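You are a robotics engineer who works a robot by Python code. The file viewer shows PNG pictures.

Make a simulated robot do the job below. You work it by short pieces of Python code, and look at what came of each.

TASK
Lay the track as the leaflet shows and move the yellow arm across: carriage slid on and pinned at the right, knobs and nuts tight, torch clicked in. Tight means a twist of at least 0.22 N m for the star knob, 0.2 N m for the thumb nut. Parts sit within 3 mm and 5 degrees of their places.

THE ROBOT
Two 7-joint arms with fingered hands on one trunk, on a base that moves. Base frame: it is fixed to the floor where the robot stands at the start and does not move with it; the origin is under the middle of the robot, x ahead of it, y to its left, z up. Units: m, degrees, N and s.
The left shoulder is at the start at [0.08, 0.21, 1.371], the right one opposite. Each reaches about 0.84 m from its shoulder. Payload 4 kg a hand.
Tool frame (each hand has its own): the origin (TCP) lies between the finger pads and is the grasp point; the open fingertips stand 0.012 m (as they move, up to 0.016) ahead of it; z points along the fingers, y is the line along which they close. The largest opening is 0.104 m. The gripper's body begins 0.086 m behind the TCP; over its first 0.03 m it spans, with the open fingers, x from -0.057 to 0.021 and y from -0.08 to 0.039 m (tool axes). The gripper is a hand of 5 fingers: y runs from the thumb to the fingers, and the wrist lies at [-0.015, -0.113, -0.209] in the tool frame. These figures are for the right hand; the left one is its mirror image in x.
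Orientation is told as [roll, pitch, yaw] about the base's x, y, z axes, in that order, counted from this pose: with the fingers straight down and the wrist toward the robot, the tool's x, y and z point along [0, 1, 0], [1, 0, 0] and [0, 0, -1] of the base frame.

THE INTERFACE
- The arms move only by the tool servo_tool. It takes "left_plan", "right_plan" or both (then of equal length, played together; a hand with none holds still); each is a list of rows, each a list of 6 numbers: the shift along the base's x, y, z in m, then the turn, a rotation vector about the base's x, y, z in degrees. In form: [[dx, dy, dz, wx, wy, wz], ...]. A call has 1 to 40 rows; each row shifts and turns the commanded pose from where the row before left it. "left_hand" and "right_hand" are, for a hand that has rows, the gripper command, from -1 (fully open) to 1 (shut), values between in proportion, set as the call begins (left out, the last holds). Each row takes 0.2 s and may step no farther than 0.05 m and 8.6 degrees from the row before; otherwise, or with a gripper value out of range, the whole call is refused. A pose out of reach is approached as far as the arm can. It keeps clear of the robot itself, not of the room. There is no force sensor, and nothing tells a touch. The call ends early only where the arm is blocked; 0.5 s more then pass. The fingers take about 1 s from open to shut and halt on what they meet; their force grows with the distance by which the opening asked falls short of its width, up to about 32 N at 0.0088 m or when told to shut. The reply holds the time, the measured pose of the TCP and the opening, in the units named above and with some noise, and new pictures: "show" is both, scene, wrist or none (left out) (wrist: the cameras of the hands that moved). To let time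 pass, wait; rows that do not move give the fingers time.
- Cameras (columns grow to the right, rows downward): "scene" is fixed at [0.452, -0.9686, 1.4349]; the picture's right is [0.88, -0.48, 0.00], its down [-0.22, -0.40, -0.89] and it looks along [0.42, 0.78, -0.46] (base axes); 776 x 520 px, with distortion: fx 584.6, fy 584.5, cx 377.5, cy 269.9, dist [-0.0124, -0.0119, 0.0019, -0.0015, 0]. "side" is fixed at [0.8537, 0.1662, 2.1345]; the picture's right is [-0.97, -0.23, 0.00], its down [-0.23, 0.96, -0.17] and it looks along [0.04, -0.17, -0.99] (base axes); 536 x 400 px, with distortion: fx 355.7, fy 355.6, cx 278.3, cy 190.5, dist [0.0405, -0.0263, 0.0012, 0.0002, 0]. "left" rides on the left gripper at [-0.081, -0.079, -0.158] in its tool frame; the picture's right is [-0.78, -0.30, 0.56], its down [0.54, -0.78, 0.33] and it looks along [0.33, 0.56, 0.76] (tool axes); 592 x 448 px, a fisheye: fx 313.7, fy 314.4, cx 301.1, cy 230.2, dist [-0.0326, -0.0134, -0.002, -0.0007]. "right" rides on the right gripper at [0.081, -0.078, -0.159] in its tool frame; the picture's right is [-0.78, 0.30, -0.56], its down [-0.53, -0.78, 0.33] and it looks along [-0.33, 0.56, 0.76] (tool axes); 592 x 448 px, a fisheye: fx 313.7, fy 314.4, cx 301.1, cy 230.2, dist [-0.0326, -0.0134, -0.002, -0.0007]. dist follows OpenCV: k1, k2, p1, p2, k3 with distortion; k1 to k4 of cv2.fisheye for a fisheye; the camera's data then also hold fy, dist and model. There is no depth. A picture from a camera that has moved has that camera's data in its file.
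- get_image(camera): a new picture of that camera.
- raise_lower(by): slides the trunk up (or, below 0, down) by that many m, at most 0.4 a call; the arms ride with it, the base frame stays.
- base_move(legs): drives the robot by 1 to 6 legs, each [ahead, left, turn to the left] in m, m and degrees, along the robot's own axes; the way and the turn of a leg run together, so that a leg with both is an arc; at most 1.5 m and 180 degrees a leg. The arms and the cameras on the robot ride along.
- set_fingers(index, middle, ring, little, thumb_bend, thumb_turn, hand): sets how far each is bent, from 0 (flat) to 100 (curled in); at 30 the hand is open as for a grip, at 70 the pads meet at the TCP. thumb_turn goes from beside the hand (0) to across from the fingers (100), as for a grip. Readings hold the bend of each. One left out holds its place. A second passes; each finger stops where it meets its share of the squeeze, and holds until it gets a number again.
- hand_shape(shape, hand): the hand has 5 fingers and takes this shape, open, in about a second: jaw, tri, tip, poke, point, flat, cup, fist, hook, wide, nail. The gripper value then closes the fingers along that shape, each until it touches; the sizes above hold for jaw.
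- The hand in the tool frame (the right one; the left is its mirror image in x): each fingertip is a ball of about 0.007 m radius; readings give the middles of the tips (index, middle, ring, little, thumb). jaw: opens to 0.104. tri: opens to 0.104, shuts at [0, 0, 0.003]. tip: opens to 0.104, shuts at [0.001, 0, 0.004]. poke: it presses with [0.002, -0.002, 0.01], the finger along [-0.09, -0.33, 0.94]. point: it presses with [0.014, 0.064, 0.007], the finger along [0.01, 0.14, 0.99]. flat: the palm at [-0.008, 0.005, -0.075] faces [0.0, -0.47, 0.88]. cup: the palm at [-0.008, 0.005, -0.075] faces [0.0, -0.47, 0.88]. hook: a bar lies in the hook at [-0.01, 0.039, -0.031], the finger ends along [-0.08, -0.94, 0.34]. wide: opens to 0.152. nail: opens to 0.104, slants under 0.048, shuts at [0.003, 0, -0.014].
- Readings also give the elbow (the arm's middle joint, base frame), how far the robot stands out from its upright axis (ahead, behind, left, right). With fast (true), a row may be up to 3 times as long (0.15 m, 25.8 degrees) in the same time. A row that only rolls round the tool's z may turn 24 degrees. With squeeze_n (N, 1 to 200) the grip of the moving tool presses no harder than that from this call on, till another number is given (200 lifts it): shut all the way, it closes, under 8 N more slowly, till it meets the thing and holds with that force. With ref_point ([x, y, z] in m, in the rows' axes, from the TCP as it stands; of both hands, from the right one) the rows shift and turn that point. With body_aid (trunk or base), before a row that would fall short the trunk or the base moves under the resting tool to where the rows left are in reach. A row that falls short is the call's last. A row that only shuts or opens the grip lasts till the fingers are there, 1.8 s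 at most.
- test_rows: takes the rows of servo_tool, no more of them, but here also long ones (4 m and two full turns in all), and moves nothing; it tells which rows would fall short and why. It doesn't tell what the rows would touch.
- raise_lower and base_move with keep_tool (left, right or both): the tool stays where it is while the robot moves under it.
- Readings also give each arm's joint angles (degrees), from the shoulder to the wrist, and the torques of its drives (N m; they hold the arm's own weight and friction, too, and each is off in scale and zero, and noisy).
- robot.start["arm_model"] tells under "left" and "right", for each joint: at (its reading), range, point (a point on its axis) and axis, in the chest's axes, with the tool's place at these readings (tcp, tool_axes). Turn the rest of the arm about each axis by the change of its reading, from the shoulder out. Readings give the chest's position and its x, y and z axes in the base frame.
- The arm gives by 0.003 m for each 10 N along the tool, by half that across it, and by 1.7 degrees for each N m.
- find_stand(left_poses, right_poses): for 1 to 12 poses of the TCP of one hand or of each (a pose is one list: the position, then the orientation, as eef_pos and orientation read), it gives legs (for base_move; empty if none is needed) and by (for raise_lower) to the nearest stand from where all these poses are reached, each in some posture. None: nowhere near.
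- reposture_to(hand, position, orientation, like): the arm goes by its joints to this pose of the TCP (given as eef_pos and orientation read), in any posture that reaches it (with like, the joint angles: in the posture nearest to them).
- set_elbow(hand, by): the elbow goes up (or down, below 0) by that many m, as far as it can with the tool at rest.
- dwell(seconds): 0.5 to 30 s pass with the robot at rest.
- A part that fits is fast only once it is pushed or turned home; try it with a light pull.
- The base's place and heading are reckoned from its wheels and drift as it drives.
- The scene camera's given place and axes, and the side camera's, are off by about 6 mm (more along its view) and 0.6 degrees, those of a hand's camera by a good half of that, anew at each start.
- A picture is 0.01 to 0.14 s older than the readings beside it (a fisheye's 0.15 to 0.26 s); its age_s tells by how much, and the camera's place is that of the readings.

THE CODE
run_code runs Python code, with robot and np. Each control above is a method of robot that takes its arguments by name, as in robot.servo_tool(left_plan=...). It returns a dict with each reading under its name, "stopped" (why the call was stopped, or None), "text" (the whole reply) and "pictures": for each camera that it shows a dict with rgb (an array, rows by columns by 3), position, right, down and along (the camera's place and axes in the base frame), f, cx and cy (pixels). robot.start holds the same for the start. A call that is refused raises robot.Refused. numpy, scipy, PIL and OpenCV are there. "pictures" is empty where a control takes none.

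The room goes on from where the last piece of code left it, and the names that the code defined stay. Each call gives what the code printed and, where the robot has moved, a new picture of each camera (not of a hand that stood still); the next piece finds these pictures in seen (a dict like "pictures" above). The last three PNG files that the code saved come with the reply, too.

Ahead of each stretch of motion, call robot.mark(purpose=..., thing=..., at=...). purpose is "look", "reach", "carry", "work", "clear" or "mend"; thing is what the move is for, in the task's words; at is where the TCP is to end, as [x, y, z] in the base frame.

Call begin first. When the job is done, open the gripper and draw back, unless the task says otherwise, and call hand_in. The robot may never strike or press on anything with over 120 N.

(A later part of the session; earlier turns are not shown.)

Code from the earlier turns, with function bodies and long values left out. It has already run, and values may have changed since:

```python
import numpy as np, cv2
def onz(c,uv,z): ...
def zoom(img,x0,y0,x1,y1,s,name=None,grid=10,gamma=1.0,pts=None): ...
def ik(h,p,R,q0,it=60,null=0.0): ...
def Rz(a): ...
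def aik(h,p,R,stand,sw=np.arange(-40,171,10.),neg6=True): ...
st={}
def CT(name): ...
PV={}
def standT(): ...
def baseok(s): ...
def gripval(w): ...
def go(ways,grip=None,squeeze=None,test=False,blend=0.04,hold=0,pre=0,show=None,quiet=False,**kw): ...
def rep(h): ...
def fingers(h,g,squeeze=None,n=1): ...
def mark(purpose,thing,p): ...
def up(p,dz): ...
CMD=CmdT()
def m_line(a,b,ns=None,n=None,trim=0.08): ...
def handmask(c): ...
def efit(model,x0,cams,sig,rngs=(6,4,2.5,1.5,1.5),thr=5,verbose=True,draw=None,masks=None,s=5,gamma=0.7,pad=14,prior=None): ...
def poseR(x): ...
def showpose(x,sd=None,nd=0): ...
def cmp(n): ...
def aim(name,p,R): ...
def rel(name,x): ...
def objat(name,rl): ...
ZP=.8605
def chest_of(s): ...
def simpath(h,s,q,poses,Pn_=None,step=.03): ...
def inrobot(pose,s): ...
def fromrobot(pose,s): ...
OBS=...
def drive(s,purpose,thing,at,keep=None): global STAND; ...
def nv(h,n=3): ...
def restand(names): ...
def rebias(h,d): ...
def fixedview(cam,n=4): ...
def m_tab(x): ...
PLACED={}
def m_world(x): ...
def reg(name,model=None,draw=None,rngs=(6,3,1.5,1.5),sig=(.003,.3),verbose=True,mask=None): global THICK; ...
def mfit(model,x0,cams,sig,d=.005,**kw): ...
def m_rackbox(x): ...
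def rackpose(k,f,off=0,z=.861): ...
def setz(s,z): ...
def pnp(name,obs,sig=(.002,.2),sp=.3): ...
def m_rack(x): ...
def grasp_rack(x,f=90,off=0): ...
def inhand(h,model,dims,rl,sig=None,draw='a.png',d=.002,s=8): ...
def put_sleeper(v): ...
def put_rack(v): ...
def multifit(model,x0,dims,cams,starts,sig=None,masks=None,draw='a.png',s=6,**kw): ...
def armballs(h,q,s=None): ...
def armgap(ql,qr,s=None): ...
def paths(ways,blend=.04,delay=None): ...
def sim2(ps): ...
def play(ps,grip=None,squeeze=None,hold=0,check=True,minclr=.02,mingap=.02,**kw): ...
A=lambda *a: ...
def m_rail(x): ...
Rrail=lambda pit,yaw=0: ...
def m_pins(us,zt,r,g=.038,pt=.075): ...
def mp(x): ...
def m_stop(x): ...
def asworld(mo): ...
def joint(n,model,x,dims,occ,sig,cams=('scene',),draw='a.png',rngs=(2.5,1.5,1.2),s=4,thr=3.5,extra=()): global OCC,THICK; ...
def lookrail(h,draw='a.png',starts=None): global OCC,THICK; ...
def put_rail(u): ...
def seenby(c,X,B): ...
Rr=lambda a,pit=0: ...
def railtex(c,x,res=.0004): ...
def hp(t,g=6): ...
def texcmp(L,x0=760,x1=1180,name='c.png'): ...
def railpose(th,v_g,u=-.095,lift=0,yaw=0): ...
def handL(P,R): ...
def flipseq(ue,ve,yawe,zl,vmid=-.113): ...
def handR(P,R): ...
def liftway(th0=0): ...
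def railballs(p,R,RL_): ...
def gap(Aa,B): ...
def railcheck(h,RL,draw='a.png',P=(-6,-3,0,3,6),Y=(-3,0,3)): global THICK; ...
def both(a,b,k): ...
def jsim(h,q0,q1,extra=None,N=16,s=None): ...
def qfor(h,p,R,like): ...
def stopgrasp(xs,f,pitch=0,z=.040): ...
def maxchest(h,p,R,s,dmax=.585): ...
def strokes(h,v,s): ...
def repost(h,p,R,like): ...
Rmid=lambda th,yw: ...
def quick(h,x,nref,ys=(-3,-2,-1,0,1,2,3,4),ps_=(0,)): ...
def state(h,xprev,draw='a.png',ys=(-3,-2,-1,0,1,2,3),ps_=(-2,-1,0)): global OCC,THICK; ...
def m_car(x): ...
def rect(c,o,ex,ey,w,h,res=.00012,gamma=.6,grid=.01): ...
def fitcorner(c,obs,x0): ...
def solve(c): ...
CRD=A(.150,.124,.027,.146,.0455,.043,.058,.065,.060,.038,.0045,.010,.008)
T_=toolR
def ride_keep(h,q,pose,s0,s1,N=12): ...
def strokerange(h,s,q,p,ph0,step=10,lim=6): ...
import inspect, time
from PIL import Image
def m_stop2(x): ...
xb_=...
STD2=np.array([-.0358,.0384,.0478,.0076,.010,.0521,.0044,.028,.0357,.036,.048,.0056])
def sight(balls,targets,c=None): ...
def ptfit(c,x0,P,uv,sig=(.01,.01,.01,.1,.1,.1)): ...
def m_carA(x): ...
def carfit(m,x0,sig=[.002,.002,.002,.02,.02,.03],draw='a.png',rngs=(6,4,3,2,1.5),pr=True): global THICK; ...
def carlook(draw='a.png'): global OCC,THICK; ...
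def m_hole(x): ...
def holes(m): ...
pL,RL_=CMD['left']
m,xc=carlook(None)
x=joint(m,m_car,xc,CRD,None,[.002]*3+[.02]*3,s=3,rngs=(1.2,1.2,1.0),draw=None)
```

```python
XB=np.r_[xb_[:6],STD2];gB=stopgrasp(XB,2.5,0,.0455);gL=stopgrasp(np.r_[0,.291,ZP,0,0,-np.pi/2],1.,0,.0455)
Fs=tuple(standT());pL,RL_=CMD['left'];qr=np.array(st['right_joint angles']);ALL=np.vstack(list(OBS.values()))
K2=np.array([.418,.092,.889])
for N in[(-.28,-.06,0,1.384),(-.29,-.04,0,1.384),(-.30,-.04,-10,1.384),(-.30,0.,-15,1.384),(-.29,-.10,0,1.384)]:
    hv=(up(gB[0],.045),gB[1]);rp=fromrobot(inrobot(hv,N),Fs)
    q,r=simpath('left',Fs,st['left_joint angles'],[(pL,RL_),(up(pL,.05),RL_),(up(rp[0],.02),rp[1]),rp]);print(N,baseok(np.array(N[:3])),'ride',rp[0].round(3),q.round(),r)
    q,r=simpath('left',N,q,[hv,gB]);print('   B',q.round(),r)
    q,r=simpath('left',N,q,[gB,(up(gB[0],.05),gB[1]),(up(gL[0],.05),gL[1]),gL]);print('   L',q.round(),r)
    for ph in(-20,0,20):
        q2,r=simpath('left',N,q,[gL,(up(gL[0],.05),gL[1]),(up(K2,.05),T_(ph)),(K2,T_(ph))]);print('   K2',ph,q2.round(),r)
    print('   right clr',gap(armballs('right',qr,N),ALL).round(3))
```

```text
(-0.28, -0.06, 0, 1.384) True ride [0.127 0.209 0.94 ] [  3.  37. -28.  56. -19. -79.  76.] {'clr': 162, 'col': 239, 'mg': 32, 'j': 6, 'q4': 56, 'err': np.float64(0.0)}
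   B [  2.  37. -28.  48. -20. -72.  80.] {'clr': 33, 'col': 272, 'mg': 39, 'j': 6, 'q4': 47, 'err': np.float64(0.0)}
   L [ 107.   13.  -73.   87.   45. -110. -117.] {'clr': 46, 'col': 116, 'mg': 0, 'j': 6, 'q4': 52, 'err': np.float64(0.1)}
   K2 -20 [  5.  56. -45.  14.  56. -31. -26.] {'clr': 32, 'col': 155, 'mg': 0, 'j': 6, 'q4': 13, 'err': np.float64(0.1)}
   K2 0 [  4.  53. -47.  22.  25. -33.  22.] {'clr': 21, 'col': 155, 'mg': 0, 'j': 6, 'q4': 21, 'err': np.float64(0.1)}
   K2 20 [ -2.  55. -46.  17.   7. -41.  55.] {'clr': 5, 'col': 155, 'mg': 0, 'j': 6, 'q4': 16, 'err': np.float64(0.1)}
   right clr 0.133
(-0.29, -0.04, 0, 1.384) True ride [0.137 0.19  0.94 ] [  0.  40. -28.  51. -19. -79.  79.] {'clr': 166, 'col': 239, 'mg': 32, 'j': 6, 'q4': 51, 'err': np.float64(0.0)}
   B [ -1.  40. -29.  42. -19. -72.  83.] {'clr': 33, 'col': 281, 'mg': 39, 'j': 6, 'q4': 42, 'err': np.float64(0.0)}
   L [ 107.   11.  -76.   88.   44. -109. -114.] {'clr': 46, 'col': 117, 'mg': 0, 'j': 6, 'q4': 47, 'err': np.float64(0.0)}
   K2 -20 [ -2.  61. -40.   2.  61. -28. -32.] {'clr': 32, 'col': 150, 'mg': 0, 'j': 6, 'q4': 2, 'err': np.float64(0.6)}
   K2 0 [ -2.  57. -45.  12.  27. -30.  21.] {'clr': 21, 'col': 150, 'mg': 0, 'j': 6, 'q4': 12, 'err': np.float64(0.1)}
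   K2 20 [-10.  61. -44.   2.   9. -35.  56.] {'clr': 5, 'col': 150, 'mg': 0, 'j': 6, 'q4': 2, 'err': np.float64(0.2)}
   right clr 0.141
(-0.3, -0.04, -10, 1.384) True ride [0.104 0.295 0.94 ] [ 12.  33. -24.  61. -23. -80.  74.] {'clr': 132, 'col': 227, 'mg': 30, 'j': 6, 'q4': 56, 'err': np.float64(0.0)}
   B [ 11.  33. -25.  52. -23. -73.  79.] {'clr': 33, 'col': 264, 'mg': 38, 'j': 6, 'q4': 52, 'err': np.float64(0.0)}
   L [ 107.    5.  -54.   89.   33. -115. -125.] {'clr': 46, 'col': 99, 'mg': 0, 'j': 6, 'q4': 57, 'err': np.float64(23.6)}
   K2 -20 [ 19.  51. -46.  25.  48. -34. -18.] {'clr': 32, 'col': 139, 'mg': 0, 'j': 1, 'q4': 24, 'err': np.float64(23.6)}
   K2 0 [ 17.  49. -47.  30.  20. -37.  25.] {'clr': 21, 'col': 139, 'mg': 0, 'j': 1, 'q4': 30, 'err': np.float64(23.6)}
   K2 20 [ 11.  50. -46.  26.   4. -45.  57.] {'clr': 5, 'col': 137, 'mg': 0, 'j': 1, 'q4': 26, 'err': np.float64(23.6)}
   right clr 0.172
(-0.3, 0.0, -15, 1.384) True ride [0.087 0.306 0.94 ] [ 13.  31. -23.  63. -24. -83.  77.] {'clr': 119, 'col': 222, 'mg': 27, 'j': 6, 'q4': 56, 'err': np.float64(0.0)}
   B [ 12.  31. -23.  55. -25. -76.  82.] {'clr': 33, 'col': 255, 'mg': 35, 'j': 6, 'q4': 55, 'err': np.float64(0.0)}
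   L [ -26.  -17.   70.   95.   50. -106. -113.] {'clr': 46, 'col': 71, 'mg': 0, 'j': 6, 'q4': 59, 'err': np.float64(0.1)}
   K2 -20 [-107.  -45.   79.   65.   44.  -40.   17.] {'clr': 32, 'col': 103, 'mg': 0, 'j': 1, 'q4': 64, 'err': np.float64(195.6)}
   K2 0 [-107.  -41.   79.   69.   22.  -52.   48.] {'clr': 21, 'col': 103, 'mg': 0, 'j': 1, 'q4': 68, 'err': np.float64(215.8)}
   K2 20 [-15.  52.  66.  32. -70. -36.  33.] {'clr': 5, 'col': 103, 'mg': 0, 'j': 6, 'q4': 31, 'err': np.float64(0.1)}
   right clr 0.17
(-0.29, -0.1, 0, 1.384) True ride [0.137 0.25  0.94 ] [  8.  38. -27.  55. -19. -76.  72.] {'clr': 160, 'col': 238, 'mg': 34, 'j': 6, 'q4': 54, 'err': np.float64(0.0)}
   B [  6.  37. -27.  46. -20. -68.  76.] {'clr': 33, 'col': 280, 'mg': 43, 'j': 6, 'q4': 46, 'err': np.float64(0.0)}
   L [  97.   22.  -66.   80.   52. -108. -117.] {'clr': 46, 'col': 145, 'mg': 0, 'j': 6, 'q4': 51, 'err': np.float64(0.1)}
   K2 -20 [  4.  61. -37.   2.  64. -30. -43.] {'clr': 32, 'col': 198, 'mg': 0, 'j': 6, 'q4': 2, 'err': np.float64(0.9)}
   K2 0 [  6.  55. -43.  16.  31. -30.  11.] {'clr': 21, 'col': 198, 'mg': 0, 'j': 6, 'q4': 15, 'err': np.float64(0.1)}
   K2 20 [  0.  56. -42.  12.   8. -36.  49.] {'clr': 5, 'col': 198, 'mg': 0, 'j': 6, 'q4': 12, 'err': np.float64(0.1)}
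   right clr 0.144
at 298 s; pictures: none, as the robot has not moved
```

```python
import itertools
t0=time.time();res=[]
q0=np.array([3.,37,-28,56,-19,-79,76])
for ub,vb,hd,cz in itertools.product((-.27,-.30,-.33,-.36),(-.2,-.14,-.08,-.02),(0,10,20),(1.384,1.46)):
    N=(ub,vb,hd,cz)
    if not baseok(np.array(N[:3])): continue
    hv=(up(gB[0],.04),gB[1]);pc,Rc=chest_of(N);q,e=ik('left',Rc.T@(hv[0]-pc),Rc.T@hv[1],q0,60)
    if e>.001: continue
    q,r1=simpath('left',N,q,[hv,gB])
    if r1['err']>1 or r1['q4']<12: continue
    q,r2=simpath('left',N,q,[gB,(up(gB[0],.02),gB[1]),(up(gL[0],.034),gL[1]),gL],step=.04)
    if r2['err']>1: continue
    q2,r3=simpath('left',N,q,[gL,(up(gL[0],.03),gL[1]),(up(K2,.035),T_(-5)),(K2,T_(-5))],step=.05)
    res.append((r2['mg'],N,r1['q4'],r2['j'],r2['clr'],q.round().tolist(),float(r3['err']),r3['q4']))
res.sort(key=lambda r:-r[0])
for r in res[:14]: print(r)
print([r for r in res if r[6]<1][:5],time.time()-t0)
```

```text
(13, (-0.3, -0.2, 0, 1.46), 16, 6, 44, [76.0, 35.0, -46.0, 40.0, 52.0, -96.0, -138.0], 32.9, 2)
(11, (-0.27, -0.14, 10, 1.46), 12, 6, 44, [68.0, 24.0, -46.0, 56.0, 46.0, -98.0, -130.0], 32.9, 2)
(9, (-0.3, -0.14, 0, 1.46), 18, 6, 44, [76.0, 23.0, -41.0, 56.0, 43.0, -99.0, -133.0], 28.8, 2)
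(8, (-0.27, -0.2, 0, 1.46), 32, 6, 44, [80.0, 31.0, -42.0, 46.0, 45.0, -100.0, -141.0], 16.2, 2)
(7, (-0.27, -0.02, 0, 1.46), 25, 6, 44, [47.0, -1.0, -5.0, 79.0, 28.0, -102.0, -130.0], 13.7, 2)
(7, (-0.3, -0.08, 0, 1.46), 15, 6, 44, [69.0, 12.0, -30.0, 67.0, 34.0, -101.0, -130.0], 28.2, 2)
(6, (-0.27, -0.2, 20, 1.384), 19, 6, 44, [54.0, 38.0, -48.0, 53.0, 58.0, -104.0, -124.0], 32.8, 2)
(5, (-0.27, -0.14, 20, 1.384), 19, 6, 44, [55.0, 29.0, -49.0, 66.0, 54.0, -105.0, -117.0], 28.4, 2)
(4, (-0.27, -0.14, 0, 1.46), 33, 6, 44, [76.0, 18.0, -30.0, 60.0, 33.0, -104.0, -138.0], 11.7, 2)
(4, (-0.27, -0.08, 0, 1.46), 31, 6, 44, [63.0, 7.0, -16.0, 71.0, 27.0, -105.0, -136.0], 10.8, 2)
(4, (-0.27, -0.08, 20, 1.384), 15, 6, 44, [52.0, 20.0, -46.0, 76.0, 48.0, -106.0, -112.0], 27.5, 2)
(4, (-0.3, -0.2, 10, 1.384), 24, 6, 44, [64.0, 37.0, -44.0, 54.0, 54.0, -106.0, -126.0], 28.1, 2)
(3, (-0.3, -0.02, 10, 1.384), 13, 6, 44, [52.0, 9.0, -35.0, 85.0, 40.0, -107.0, -110.0], 26.4, 2)
(2, (-0.3, -0.14, 10, 1.384), 25, 6, 44, [64.0, 27.0, -43.0, 67.0, 49.0, -107.0, -120.0], 24.0, 2)
[(0, (-0.27, -0.2, 0, 1.384), 52, 6, 44, [90.0, 33.0, -54.0, 63.0, 54.0, -110.0, -130.0], 0.1, 20), (0, (-0.27, -0.14, 0, 1.384), 53, 6, 44, [98.0, 25.0, -62.0, 75.0, 52.0, -110.0, -123.0], 0.1, 26), (0, (-0.27, -0.08, 0, 1.384), 51, 6, 44, [106.0, 14.0, -69.0, 86.0, 45.0, -112.0, -120.0], 0.1, 27), (0, (-0.27, -0.02, 0, 1.384), 47, 6, 44, [-44.0, -10.0, 76.0, 94.0, 43.0, -109.0, -114.0], 0.1, 24), (0, (-0.3, -0.08, 0, 1.384), 41, 6, 44, [89.0, 16.0, -55.0, 82.0, 45.0, -110.0, -118.0], 0.2, 2)] 4.623774766921997
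at 298 s; pictures: none, as the robot has not moved
```

```python
for N in[(-.27,-.2,0,1.384),(-.27,-.2,0,1.41),(-.27,-.14,0,1.384),(-.27,-.14,0,1.41),(-.27,-.16,5,1.40)]:
    print(N)
    for nm,g in(('Lhover',(up(gL[0],.034),gL[1])),('L',gL)):
        a=aik('left',g[0],g[1],N);q=np.array(a['q'] if isinstance(a,dict) else a[0]);mg=np.array(a['margin'] if isinstance(a,dict) and 'margin' in a else a[1] if not isinstance(a,dict) else a['m'])
        i=np.argsort(-mg)[:3];print('  ',nm,[(round(float(mg[k])),q[k].round().tolist()) for k in i])
    pc,Rc=chest_of(N)
    for ph in(-15,-5,5):
        q,e=ik('left',Rc.T@(K2-pc),Rc.T@T_(ph),np.array([5.,55,-45,20,30,-30,15]),80);print('   K2',ph,q.round(),round(e,4))
```

```text
(-0.27, -0.2, 0, 1.384)
   Lhover [(15, [92.0, 78.0, -126.0, 68.0, 128.0, -71.0, -127.0]), (15, [-79.0, -51.0, 93.0, 68.0, 85.0, -97.0, -120.0]), (14, [89.0, 82.0, -133.0, 68.0, 137.0, -67.0, -131.0])]
   L [(17, [-81.0, -49.0, 92.0, 63.0, 83.0, -94.0, -124.0]), (17, [90.0, 73.0, -127.0, 63.0, 127.0, -69.0, -130.0]), (16, [-82.0, -44.0, 101.0, 63.0, 74.0, -99.0, -125.0])]
   K2 -15 [ 18.  56. -37.  13.  60. -35. -43.] 0.0
   K2 -5 [ 20.  53. -42.  21.  46. -33. -18.] 0.0
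   K2 5 [ 20.  51. -45.  25.  32. -33.   6.] 0.0001
(-0.27, -0.2, 0, 1.41)
   Lhover [(17, [-81.0, -49.0, 92.0, 64.0, 83.0, -95.0, -123.0]), (16, [91.0, 74.0, -127.0, 64.0, 127.0, -70.0, -130.0]), (15, [-82.0, -44.0, 101.0, 64.0, 75.0, -100.0, -124.0])]
   L [(19, [-84.0, -42.0, 101.0, 58.0, 73.0, -96.0, -128.0]), (19, [-83.0, -47.0, 92.0, 58.0, 82.0, -91.0, -127.0]), (19, [88.0, 70.0, -128.0, 58.0, 127.0, -69.0, -133.0])]
   K2 -15 [ 15.  58. -32.   2.  65. -30. -54.] 0.0035
   K2 -5 [ 15.  55. -37.   8.  54. -27. -29.] 0.0001
   K2 5 [ 16.  53. -43.  14.  37. -27.   0.] 0.0
(-0.27, -0.14, 0, 1.384)
   Lhover [(18, [-74.0, -48.0, 85.0, 81.0, 84.0, -93.0, -111.0]), (15, [-74.0, -42.0, 93.0, 81.0, 76.0, -100.0, -112.0]), (14, [93.0, 78.0, -128.0, 81.0, 124.0, -63.0, -119.0])]
   L [(20, [-75.0, -46.0, 84.0, 75.0, 82.0, -90.0, -115.0]), (19, [-74.0, -40.0, 91.0, 75.0, 74.0, -96.0, -116.0]), (15, [92.0, 74.0, -130.0, 75.0, 124.0, -61.0, -122.0])]
   K2 -15 [ 16.  52. -42.  21.  51. -34. -26.] 0.0
   K2 -5 [ 16.  50. -45.  26.  37. -34.  -3.] 0.0
   K2 5 [ 15.  50. -48.  29.  24. -35.  19.] 0.0
(-0.27, -0.14, 0, 1.41)
   Lhover [(19, [-75.0, -47.0, 84.0, 77.0, 82.0, -91.0, -114.0]), (18, [-74.0, -40.0, 92.0, 77.0, 74.0, -97.0, -115.0]), (15, [92.0, 75.0, -129.0, 77.0, 124.0, -61.0, -121.0])]
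   L [(22, [-76.0, -38.0, 91.0, 71.0, 73.0, -93.0, -119.0]), (22, [-76.0, -44.0, 83.0, 71.0, 81.0, -88.0, -118.0]), (16, [-77.0, -33.0, 100.0, 71.0, 64.0, -99.0, -121.0])]
   K2 -15 [ 10.  55. -37.   9.  58. -29. -38.] 0.0
   K2 -5 [ 12.  52. -43.  16.  42. -28.  -9.] 0.0001
   K2 5 [ 11.  51. -46.  19.  27. -29.  17.] 0.0
(-0.27, -0.16, 5, 1.4)
   Lhover [(21, [85.0, 75.0, -126.0, 73.0, 124.0, -65.0, -121.0]), (19, [-85.0, -47.0, 90.0, 73.0, 82.0, -93.0, -114.0]), (19, [88.0, 70.0, -119.0, 73.0, 115.0, -70.0, -117.0])]
   L [(21, [86.0, 66.0, -120.0, 67.0, 115.0, -68.0, -121.0]), (20, [-87.0, -45.0, 89.0, 67.0, 80.0, -90.0, -118.0]), (20, [83.0, 70.0, -127.0, 67.0, 124.0, -64.0, -124.0])]
   K2 -15 [  4.  59. -32.   2.  61. -28. -44.] 0.0056
   K2 -5 [  2.  59. -37.   2.  52. -25. -23.] 0.0008
   K2 5 [  2.  57. -43.   7.  36. -25.   7.] 0.0001
at 298 s; pictures: none, as the robot has not moved
```

```python
N=(-.272,-.15,0,1.384);Fs=tuple(standT())
pL,RL_=CMD['left'];mark('clear','carriage',up(pL,.05))
go({'left':[(pL+[-.002,.001,.005],RL_,.02)]},grip={'left':gripval(.058)},squeeze=200,hold=2,quiet=True);rep('left')
m=nv('left');x=carfit(m,np.r_[0,-.170,.8782,0,0,-np.pi/2],sig=[.004,.004,.004,.02,.02,.03],draw=None);r=rel(m,x);mo=m_car(x);OCC=[(mo[0],mo[1],[np.array(b)+np.tile([-.002,.002],3) for b in mo[3]])]
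reg(m,rngs=(8,5,3,1.5,1.5));x=carfit(m,objat(m,r),draw='c.png',rngs=(2,1.5));x=joint(m,m_car,x,CRD,None,[.002]*3+[.02]*3,s=3,rngs=(1.2,1.2,1.0),draw=None);hs=holes(m);XC=x.copy()
```

```text
left t 299.8 p [  -1.2 -169.1  924. ] err mm [-3.5 -0.5  2.6] deg [ 0.   -0.33  0.56] w 0.0581 elbow [-0.24  0.13  1.14] q [-30.1, 36.9, -41.8, 56.4, -11.0, -67.8, 74.0] cz 1.3852
n 274 of 292 mad 0.15 inl 0.92
pos [   2.24 -172.37  878.78] rpy [  0.1   -0.05 -89.45] dims [] sd [0.07 0.08 0.13] [0.09 0.13 0.06]
  rel [ 0.8  1.6 46.5] slip deg [-0.04 -0.    0.32]
n 437 of 470 mad 0.18 inl 0.71
L134 [  -1.8 -167.4  923.8] cmd [ 4.  -1.2 -2.5] [ 0.46  0.14 -0.6 ] cam [ 1.8 -2.3  1.3] [ 0.54 -0.04  0.01] read [ 0.6 -1.8  0.2] [ 0.46 -0.19 -0.05]
n 274 of 292 mad 0.15 inl 0.92
pos [   0.38 -170.46  877.46] rpy [  0.05  -0.58 -89.46] dims [] sd [0.07 0.08 0.13] [0.09 0.13 0.06]
  rel [ 0.8  1.6 46.5] slip deg [-0.04  0.    0.32]
n 1881 of 2091 mad 0.13 inl 0.92
 adj [[-1.07, -1.58, -0.09, 0.32, -0.25, 0.0], [1.7, -0.0, -2.72, 0.07, -0.03, 0.07]]
pos [   0.21 -170.79  878.11] rpy [  0.33  -0.1  -89.43] dims [] sd [0.08 0.1  0.16] [0.11 0.12 0.06]
n 16 of 16 mad 0.18 inl 0.75
[-38.59 -75.61 895.2    4.2 ] [0.26 0.26 0.   0.18]
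n 5 of 5 mad 0.02 inl 1.0
[ -38.43 -111.3   904.78    4.5 ] [0.53 0.47 0.   0.46]
at 300 s; pictures: scene, left, side, c.png, a.png, b.png
```

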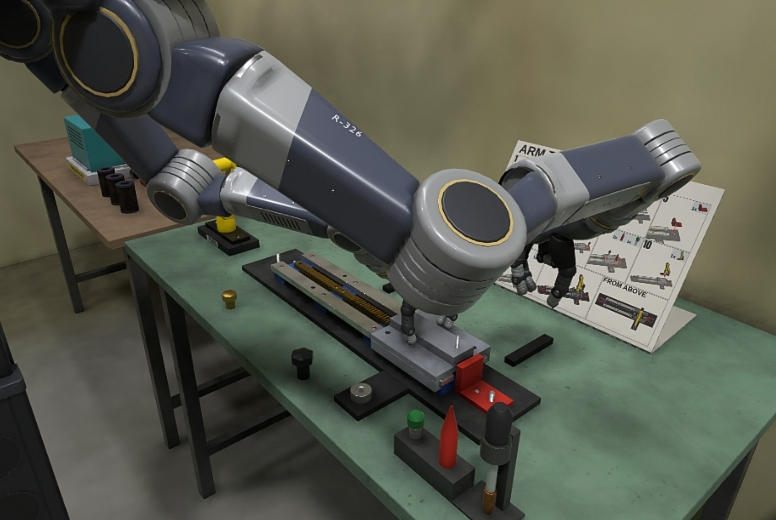

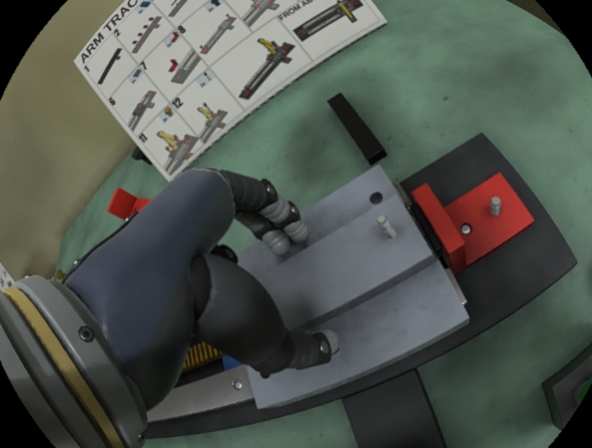

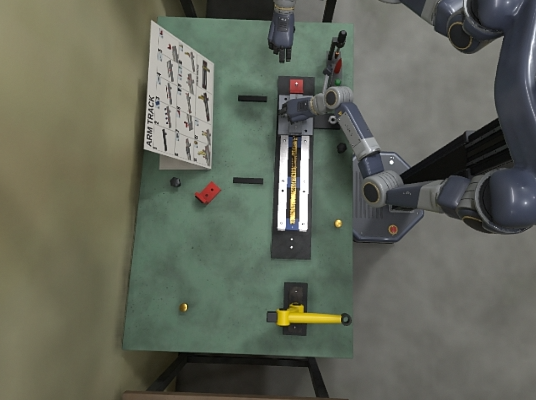

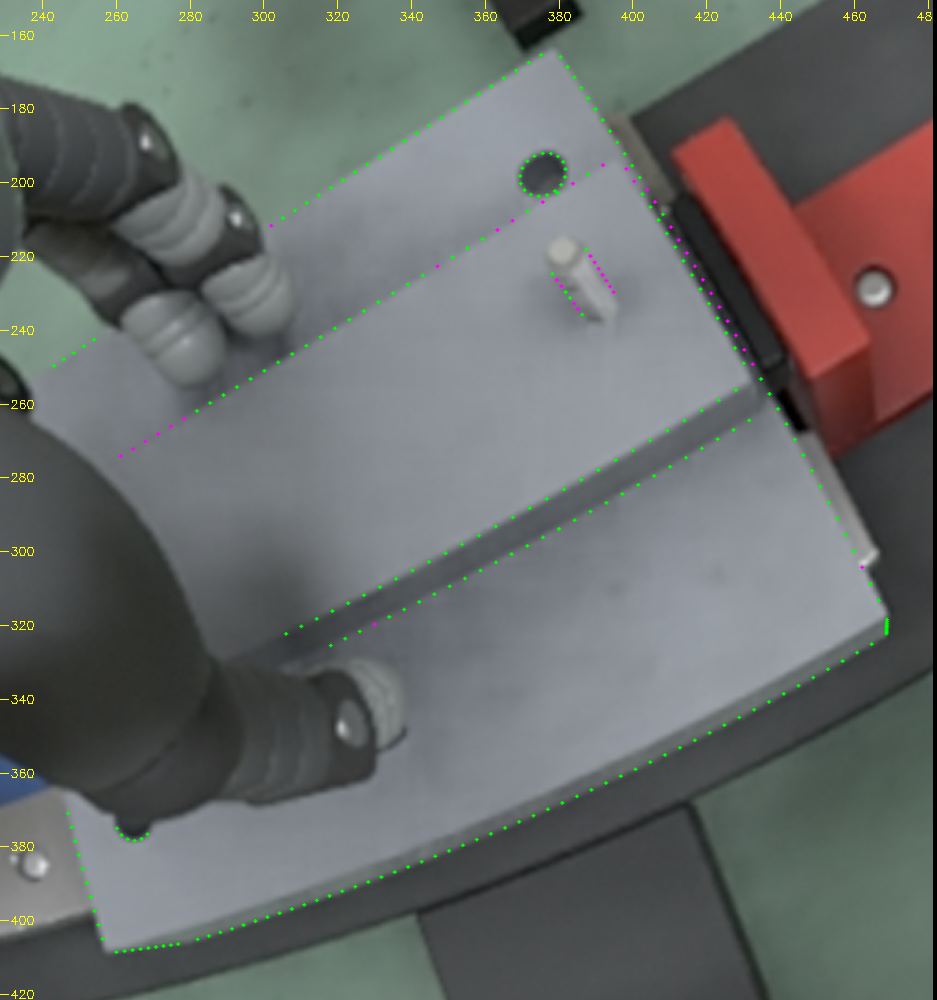

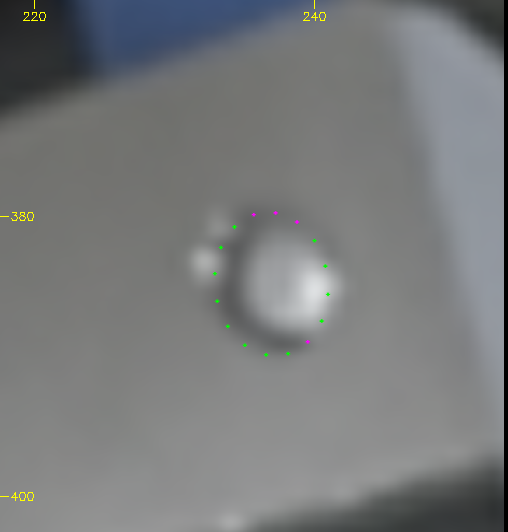

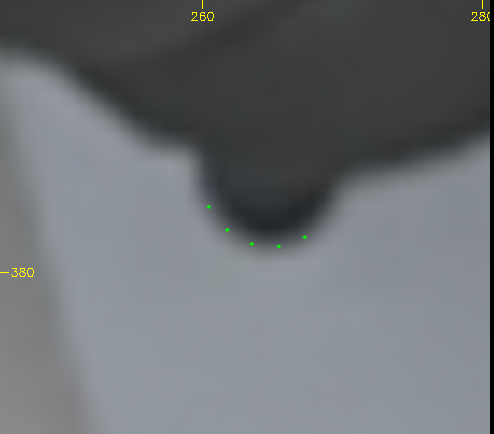

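```python
XC=np.r_[.0002,-.1706,.8782,0,0,np.radians(-89.45),CRD];mo=m_car(XC)
PLACED['car']=(asworld((mo[0],mo[1],mo[2],mo[3])),[(-.062,.062,-.2456,-.0956,.0177,.0447),(-.023,.023,-.2436,-.0976,.0447,.0607)])
hv=(up(gB[0],.045),gB[1]);rp=fromrobot(inrobot(hv,N),Fs);pL,RL_=CMD['left']
mark('reach','left end stop',hv[0])
play(paths({'left':[(up(pL,.045),RL_,.15),(rp[0]+[-.03,-.1,.025],Rz(np.radians(-10))@rp[1],.23),(rp[0],rp[1],.2)]}),grip=None)
r=drive(N[:3],'reach','left end stop',hv[0]);print(r.get('stopped'))
OCC=[];nr=nv('right');reg(nr,rngs=(12,8,4,2,1.5),sig=(.006,.5),draw='b.png')
nl=nv('left');reg(nl,rngs=(12,8,4,2,1.5),sig=(.006,.5),draw='a.png')
```

```text
sim: min clr 0.133 at row 13 elbow [-0.26  0.25  1.12] | min margin 33 at 7 [  0.  25. -33.  79. -19. -82.  64.] | max err 0.0001 | end [ 15.  32. -24.  61. -20. -73.  64.] [-0.26  0.25  1.12]
 rows 14 arm gap 0.093 at 0 (np.int64(5), np.int64(7)) end 0.27
left t 303.5 p [117.2 299.3 942.9] err mm [-1.1 -0.2  2.7] deg [ 0.3  -0.1   0.41] w 0.0581 elbow [-0.26  0.26  1.12] q [16.5, 31.9, -26.5, 63.8, -19.5, -75.1, 64.3] cz 1.3838
legs [[ 0.206 -0.151 -0.32 ]] stand [-0.269 -0.155 -0.38   1.384] t 305.5
None
n 1021 of 1046 mad 0.18 inl 0.79
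R135 [ 247.5 -486.3 1052.7] cmd [-0.6  2.3 -2.5] [-0.23 -0.24 -0.22] cam [-2.1 -0.1 -0.8] [ 0.15 -0.01 -0.08] read [-1.3  0.4 -2.9] [-0.01 -0.06 -0.28]
n 49 of 73 mad 0.08 inl 0.65
L136 [329.7 157.3 950.3] cmd [ -8.1 -12.1  -8.4] [-1.03 -0.02  0.02] cam [ -7.2 -13.1  -5.1] [-0.73 -0.1   0.47] read [ -9.2 -12.3  -5.7] [-0.73 -0.13  0.43]
at 306 s; pictures: scene, right, left, side, b.png, a.png
```

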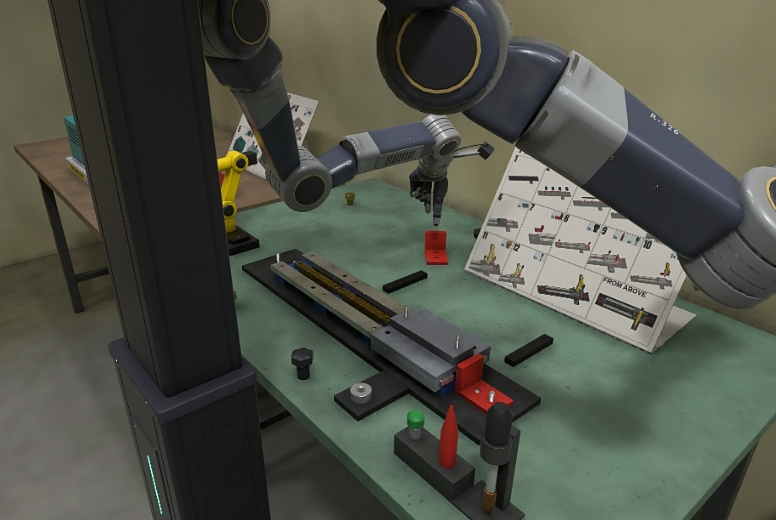

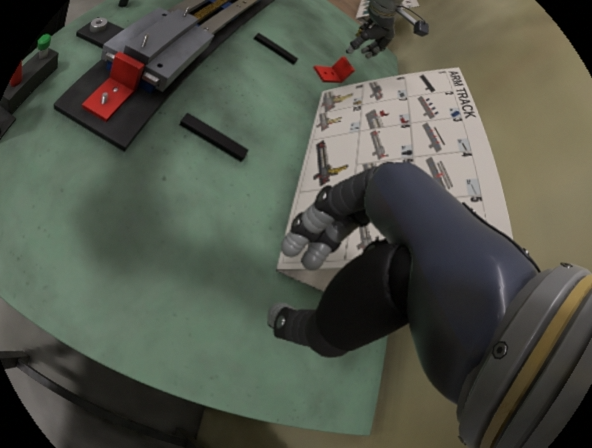

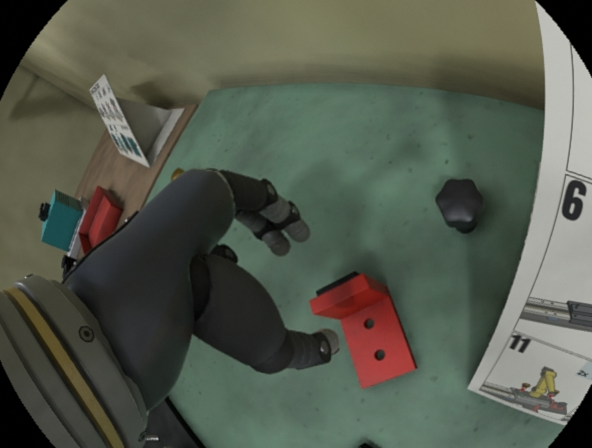

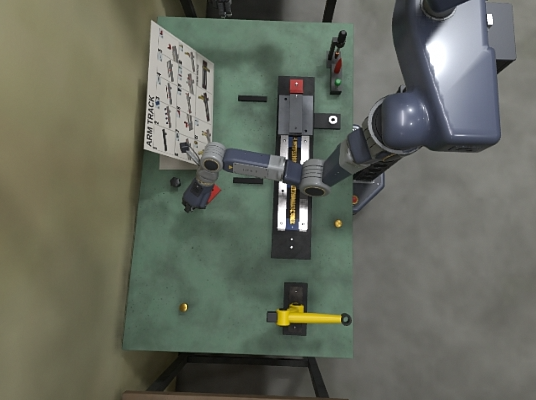

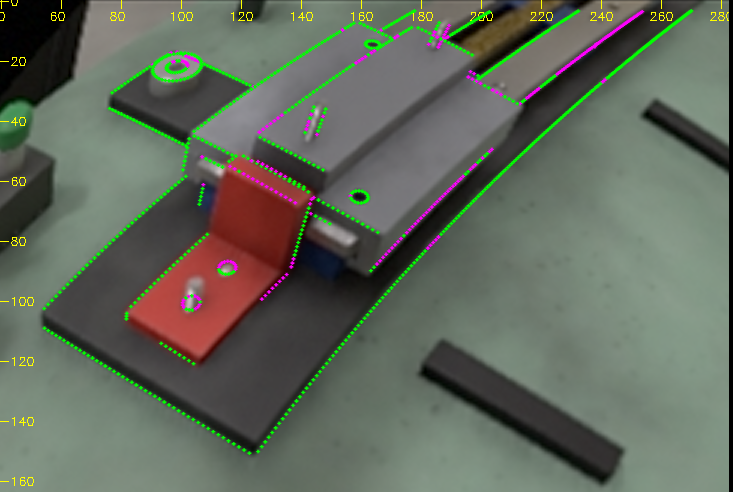

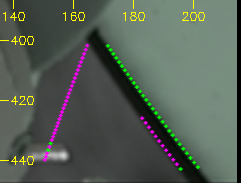

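```python
PV.pop(nl,None);restand([nr]);cmp(nl);THICK=.006
xB,sd=mfit(m_stop2,XB,[CT(nl)],[.005,.005,.002,0,0,.06]+[0]*12,d=.003,draw='a.png',s=6,thr=3,masks=[handmask(CT(nl))]);showpose(xB[:6],sd)
c=CT(nl);print(onz(c,(459.5,202),.891))
Image.fromarray(np.hstack([rect(c,np.array([.418,.092,.891]),np.array([1.,0,0]),np.array([0,1.,0]),(-.035,.035),(-.035,.035),res=.00012,gamma=.45),np.asarray(Image.fromarray(np.asarray(zoom(c['rgb'],425,168,495,238,8,None,grid=20,gamma=.45))).resize((584,584)))])).save('b.png')
```

```text
stand shift [-1.44 -0.24 -0.08] [-0.267 -0.155 -0.304  1.384]
L136 [323.8 144.6 945.1] cmd [-0.9  1.  -3.2] [-0.3   0.07 -0.45] cam [0. 0. 0.] [-0.  0.  0.] read [-2.   0.8 -0.5] [-0.   -0.03 -0.04]
n 164 of 164 mad 0.13 inl 0.87
pos [304.66 119.2  851.99] rpy [ 0.    0.   50.23] dims [] sd [0.07 0.15 0.37] [0.   0.   0.16]
[0.4223 0.0918 0.891 ]
at 306 s; pictures: a.png, b.png
```

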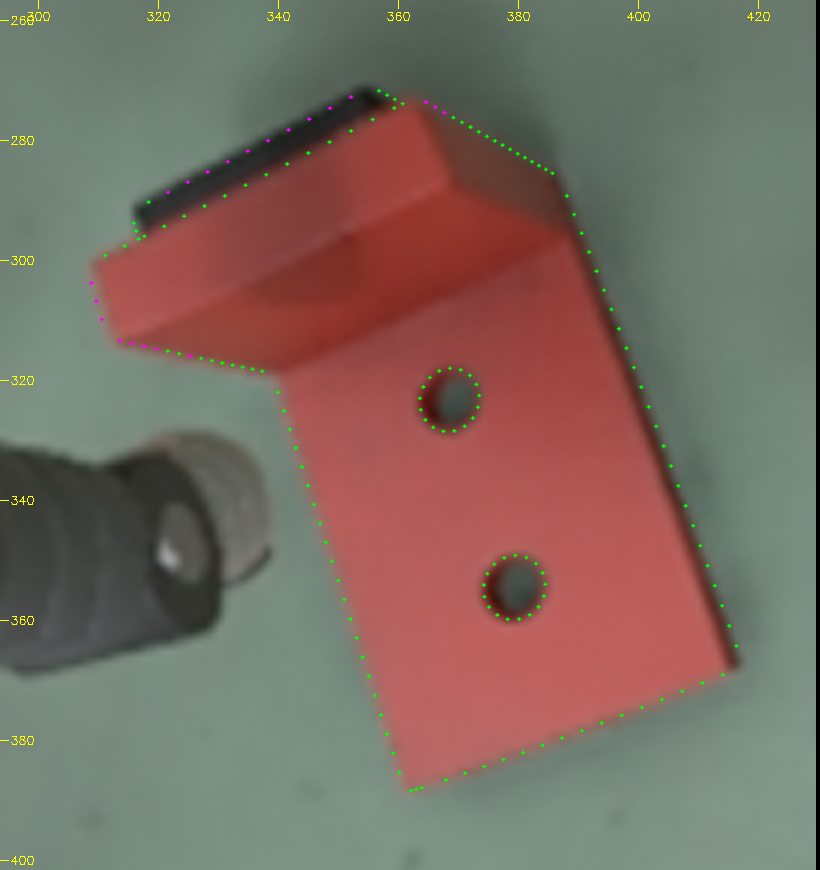

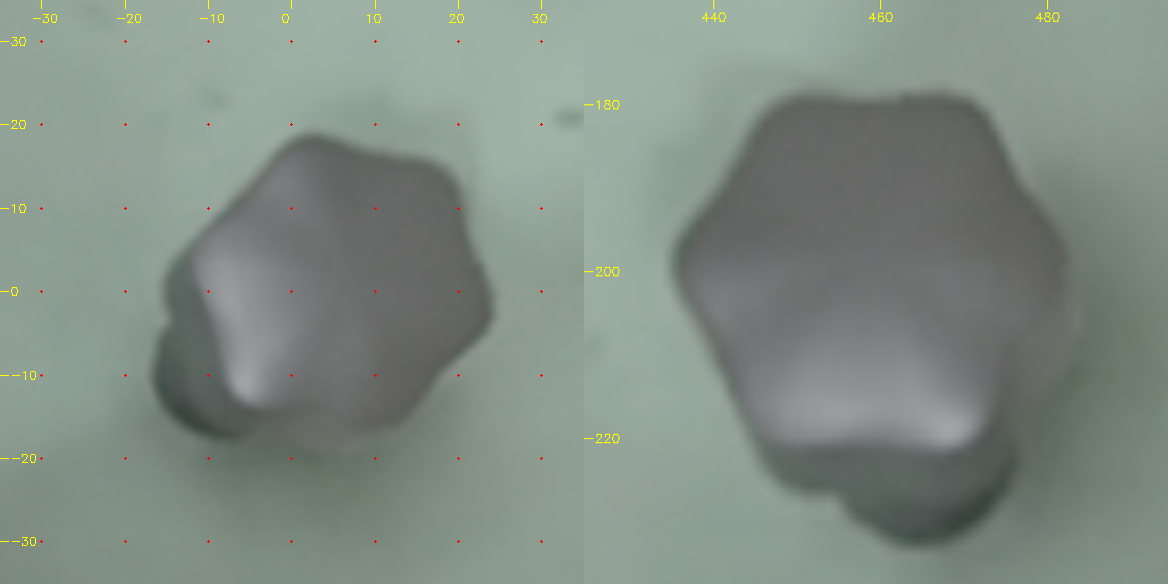

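```python
g=stopgrasp(xB,2.0,0,.0452);c=aim(nl,*g);print(c[0])
mark('reach','left end stop',c[0])
play(paths({'left':[(up(c[0],.02),c[1],.06),(c[0],c[1],.05)]},blend=.01),grip={'left':gripval(.034)},hold=2)
n=nv('left');THICK=.006
x,sd=efit(m_stop2,xB,[CT(n)],[.003]*3+[.01,.01,.04]+[0]*12,rngs=(5,3,2,1.5),draw='a.png',s=6,thr=3,masks=[handmask(CT(n))]);showpose(x[:6],sd);r=rel(n,x);print(r[0]*1000)
if abs(r[0][1]+.0361)<.002 and abs(r[0][2]-.0455)<.0025 and abs(r[0][0])<.003:
    fingers('left',1,14,1);rlB=r
```

```text
[0.3269 0.1479 0.894 ]
 sim: min clr 0.034 at row 4 elbow [-0.05  0.1   1.12] | min margin 43 at 0 [ 16.  32. -27.  61. -19. -72.  64.] | max err 0.0 | end [ 16.  32. -27.  53. -20. -65.  67.] [-0.05  0.1   1.12]
 rows 5 arm gap 0.27 at 4 (np.int64(0), np.int64(0)) end 0.27
left t 307.8 p [328.7 146.5 896.7] err mm [ 1.8 -1.4  2.7] deg [ 0.54 -0.26  0.62] w 0.0331 elbow [-0.06  0.1   1.12] q [15.7, 31.7, -26.5, 54.9, -20.5, -66.4, 67.7] cz 1.3823
n 42 of 145 mad 0.42 inl 0.52
pos [305.41 118.46 854.12] rpy [ 0.06  0.06 53.56] dims [] sd [0.15 0.46 0.85] [0.45 0.52 0.36]
[  2.9972 -36.4352  42.5202]
at 308 s; pictures: scene, right, left, side, a.png
```

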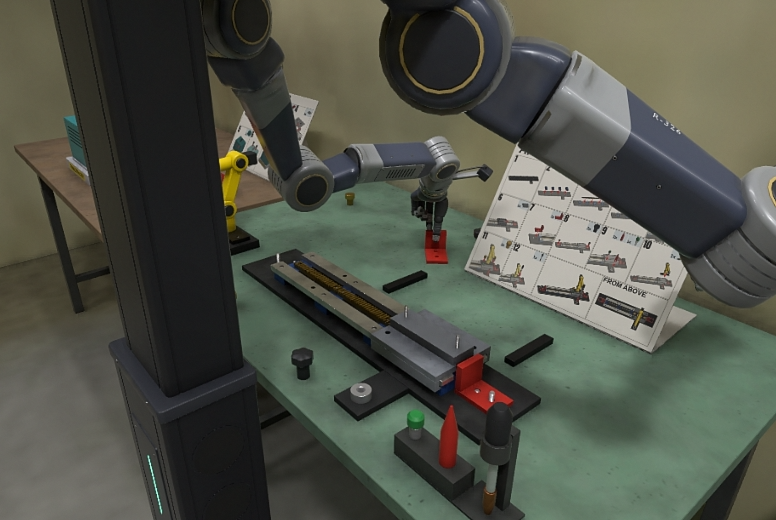

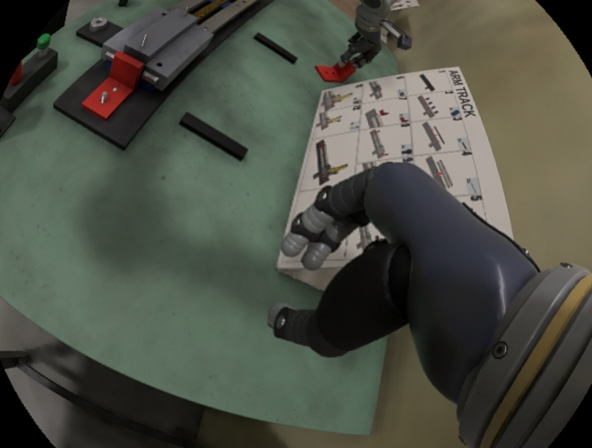

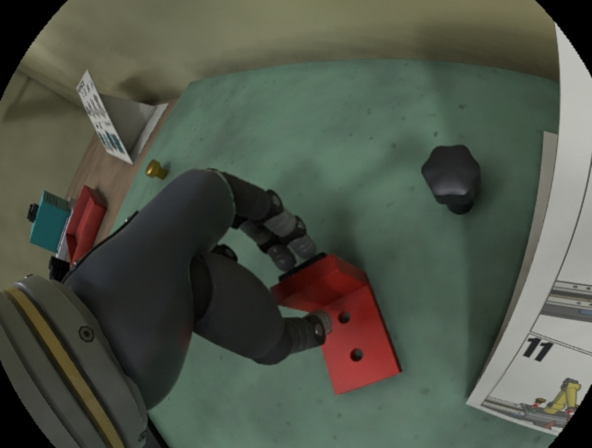

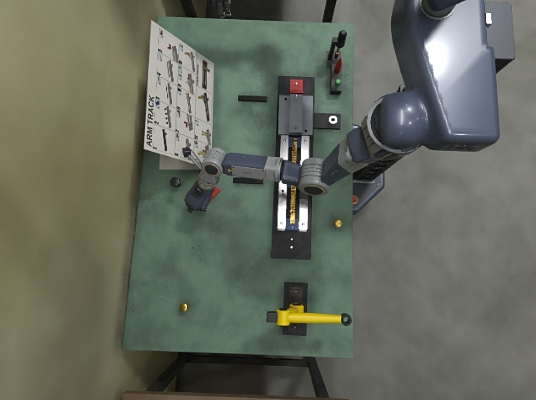

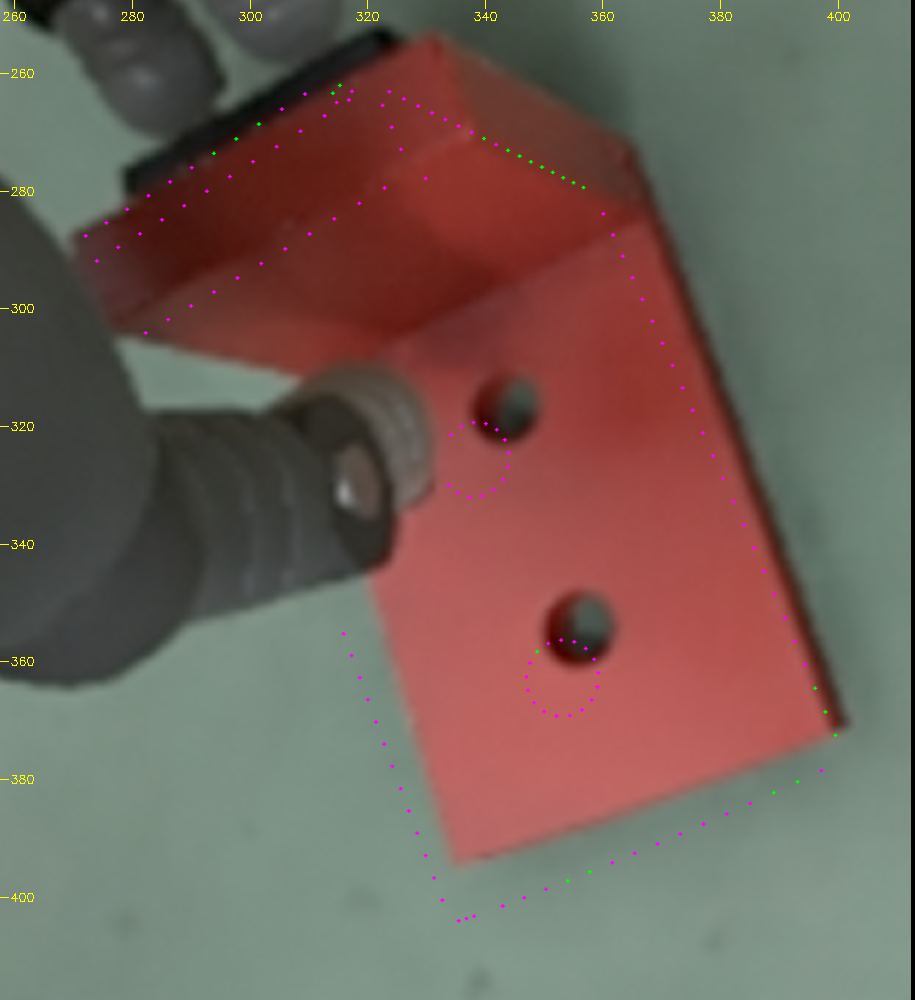

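```python
OCC=[];nr=nv('right');reg(nr,rngs=(12,8,4,2,1.5),sig=(.006,.5));restand([nr]);cmp(n);THICK=.006
x,sd=mfit(m_stop2,xB,[CT(n)],[.005,.005,.002,0,0,.06]+[0]*12,d=.004,draw='a.png',s=6,thr=3,masks=[handmask(CT(n))]);showpose(x[:6],sd);r=rel(n,x);print(r[0]*1000)
```

```text
n 1012 of 1040 mad 0.17 inl 0.79
R138 [ 249.3 -486.5 1051.9] cmd [-0.3  2.9 -1.7] [-0.22 -0.32 -0.18] cam [ 0.5 -0.9 -3.6] [ 0.18  0.01 -0.23] read [ 2.2 -1.5 -2.6] [ 0.32  0.03 -0.35]
stand shift [ 2.45  0.3  -0.22] [-0.269 -0.156 -0.08   1.382]
L137 [327.  146.8 896.7] cmd [-3.1  2.5 -2.8] [-0.46  0.07 -0.65] cam [ 0. -0.  0.] [-0.  0. -0.] read [-1.3  1.1 -0. ] [ 0.07 -0.18 -0.04]
n 147 of 155 mad 0.18 inl 0.82
pos [308.41 121.43 851.17] rpy [ 0.    0.   49.81] dims [] sd [0.07 0.13 0.27] [0.   0.   0.15]
[ -0.7247 -31.5468  45.4783]
at 308 s; pictures: a.png
```

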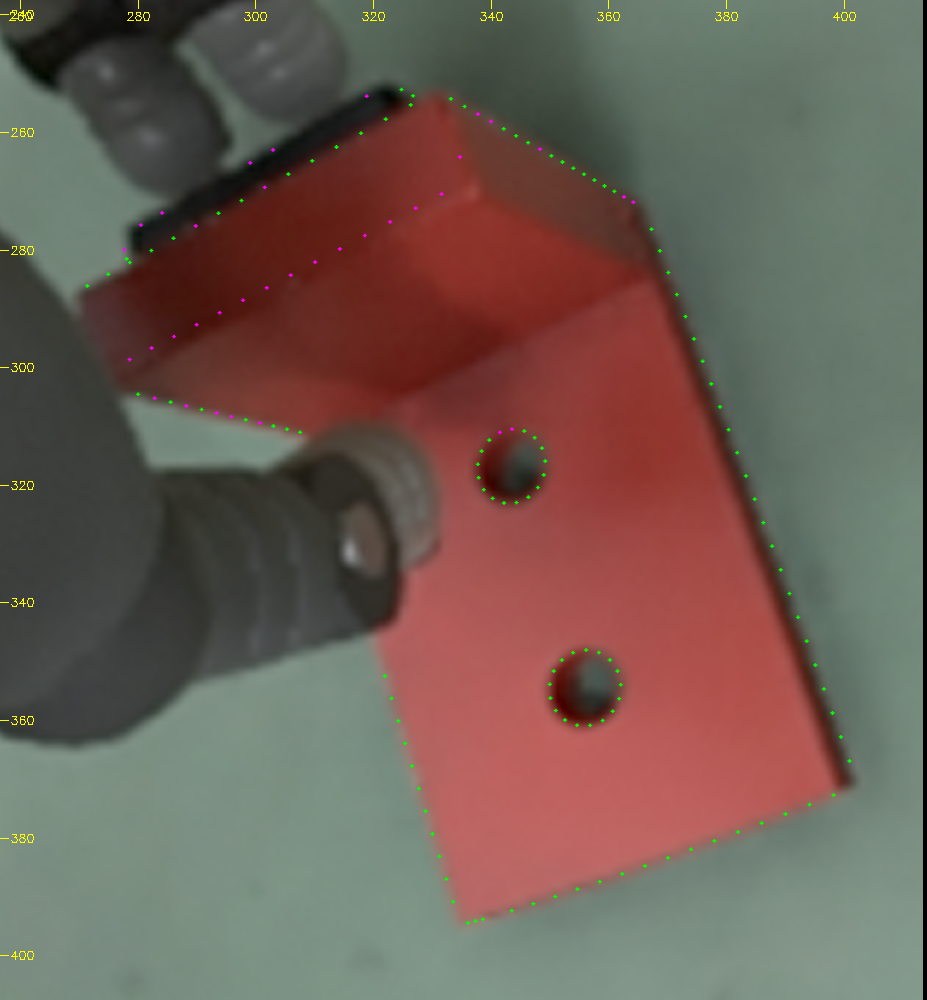

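```python
def m_knob(x):
    r0,a,H,th,rs=x[6:11];ex,ey,ez=np.eye(3);E=[]
    t=np.linspace(0,2*np.pi,73);P=np.c_[(r0+a*np.cos(6*t))*np.cos(t),(r0+a*np.cos(6*t))*np.sin(t),np.zeros(73)]
    for i in range(0,72,2):
        nrm=np.cross(P[i+2]-P[i],ez);nrm/=np.linalg.norm(nrm)
        E.append(m_line(P[i]+[0,0,H],P[i+2]+[0,0,H],[ez,nrm],n=2,trim=.25))
    return x[:3],poseR(x),E,[]
ims=[rect(CT(k),np.array([.420,.092,.891]),np.array([1.,0,0]),np.array([0,1.,0]),(-.035,.035),(-.035,.035),res=.00012,gamma=.45) for k in(nl,n)]
Image.fromarray(np.hstack(ims)).save('b.png')
cs=fixedview('scene');THICK=.006
xs,sd=efit(m_stop2,XB,[cs],[.004,.004,0,0,0,.04]+[0]*12,rngs=(3,2,1.5),draw='a.png',s=14,thr=3);showpose(xs[:6],sd)
xs,sd=efit(m_stop2,XB,[CT('S0')],[.004,.004,0,0,0,.04]+[0]*12,rngs=(3,2,1.5),s=14,thr=3);showpose(xs[:6],sd)
```

```text
n 146 of 146 mad 0.07 inl 1.0
pos [306.35 121.69 850.5 ] rpy [ 0.    0.   49.17] dims [] sd [0.35 0.37 0.  ] [0.   0.   0.37]
n 146 of 146 mad 0.07 inl 1.0
pos [302.5  118.04 850.5 ] rpy [ 0.    0.   49.86] dims [] sd [0.34 0.36 0.  ] [0.   0.   0.37]
at 308 s; pictures: b.png, a.png
```

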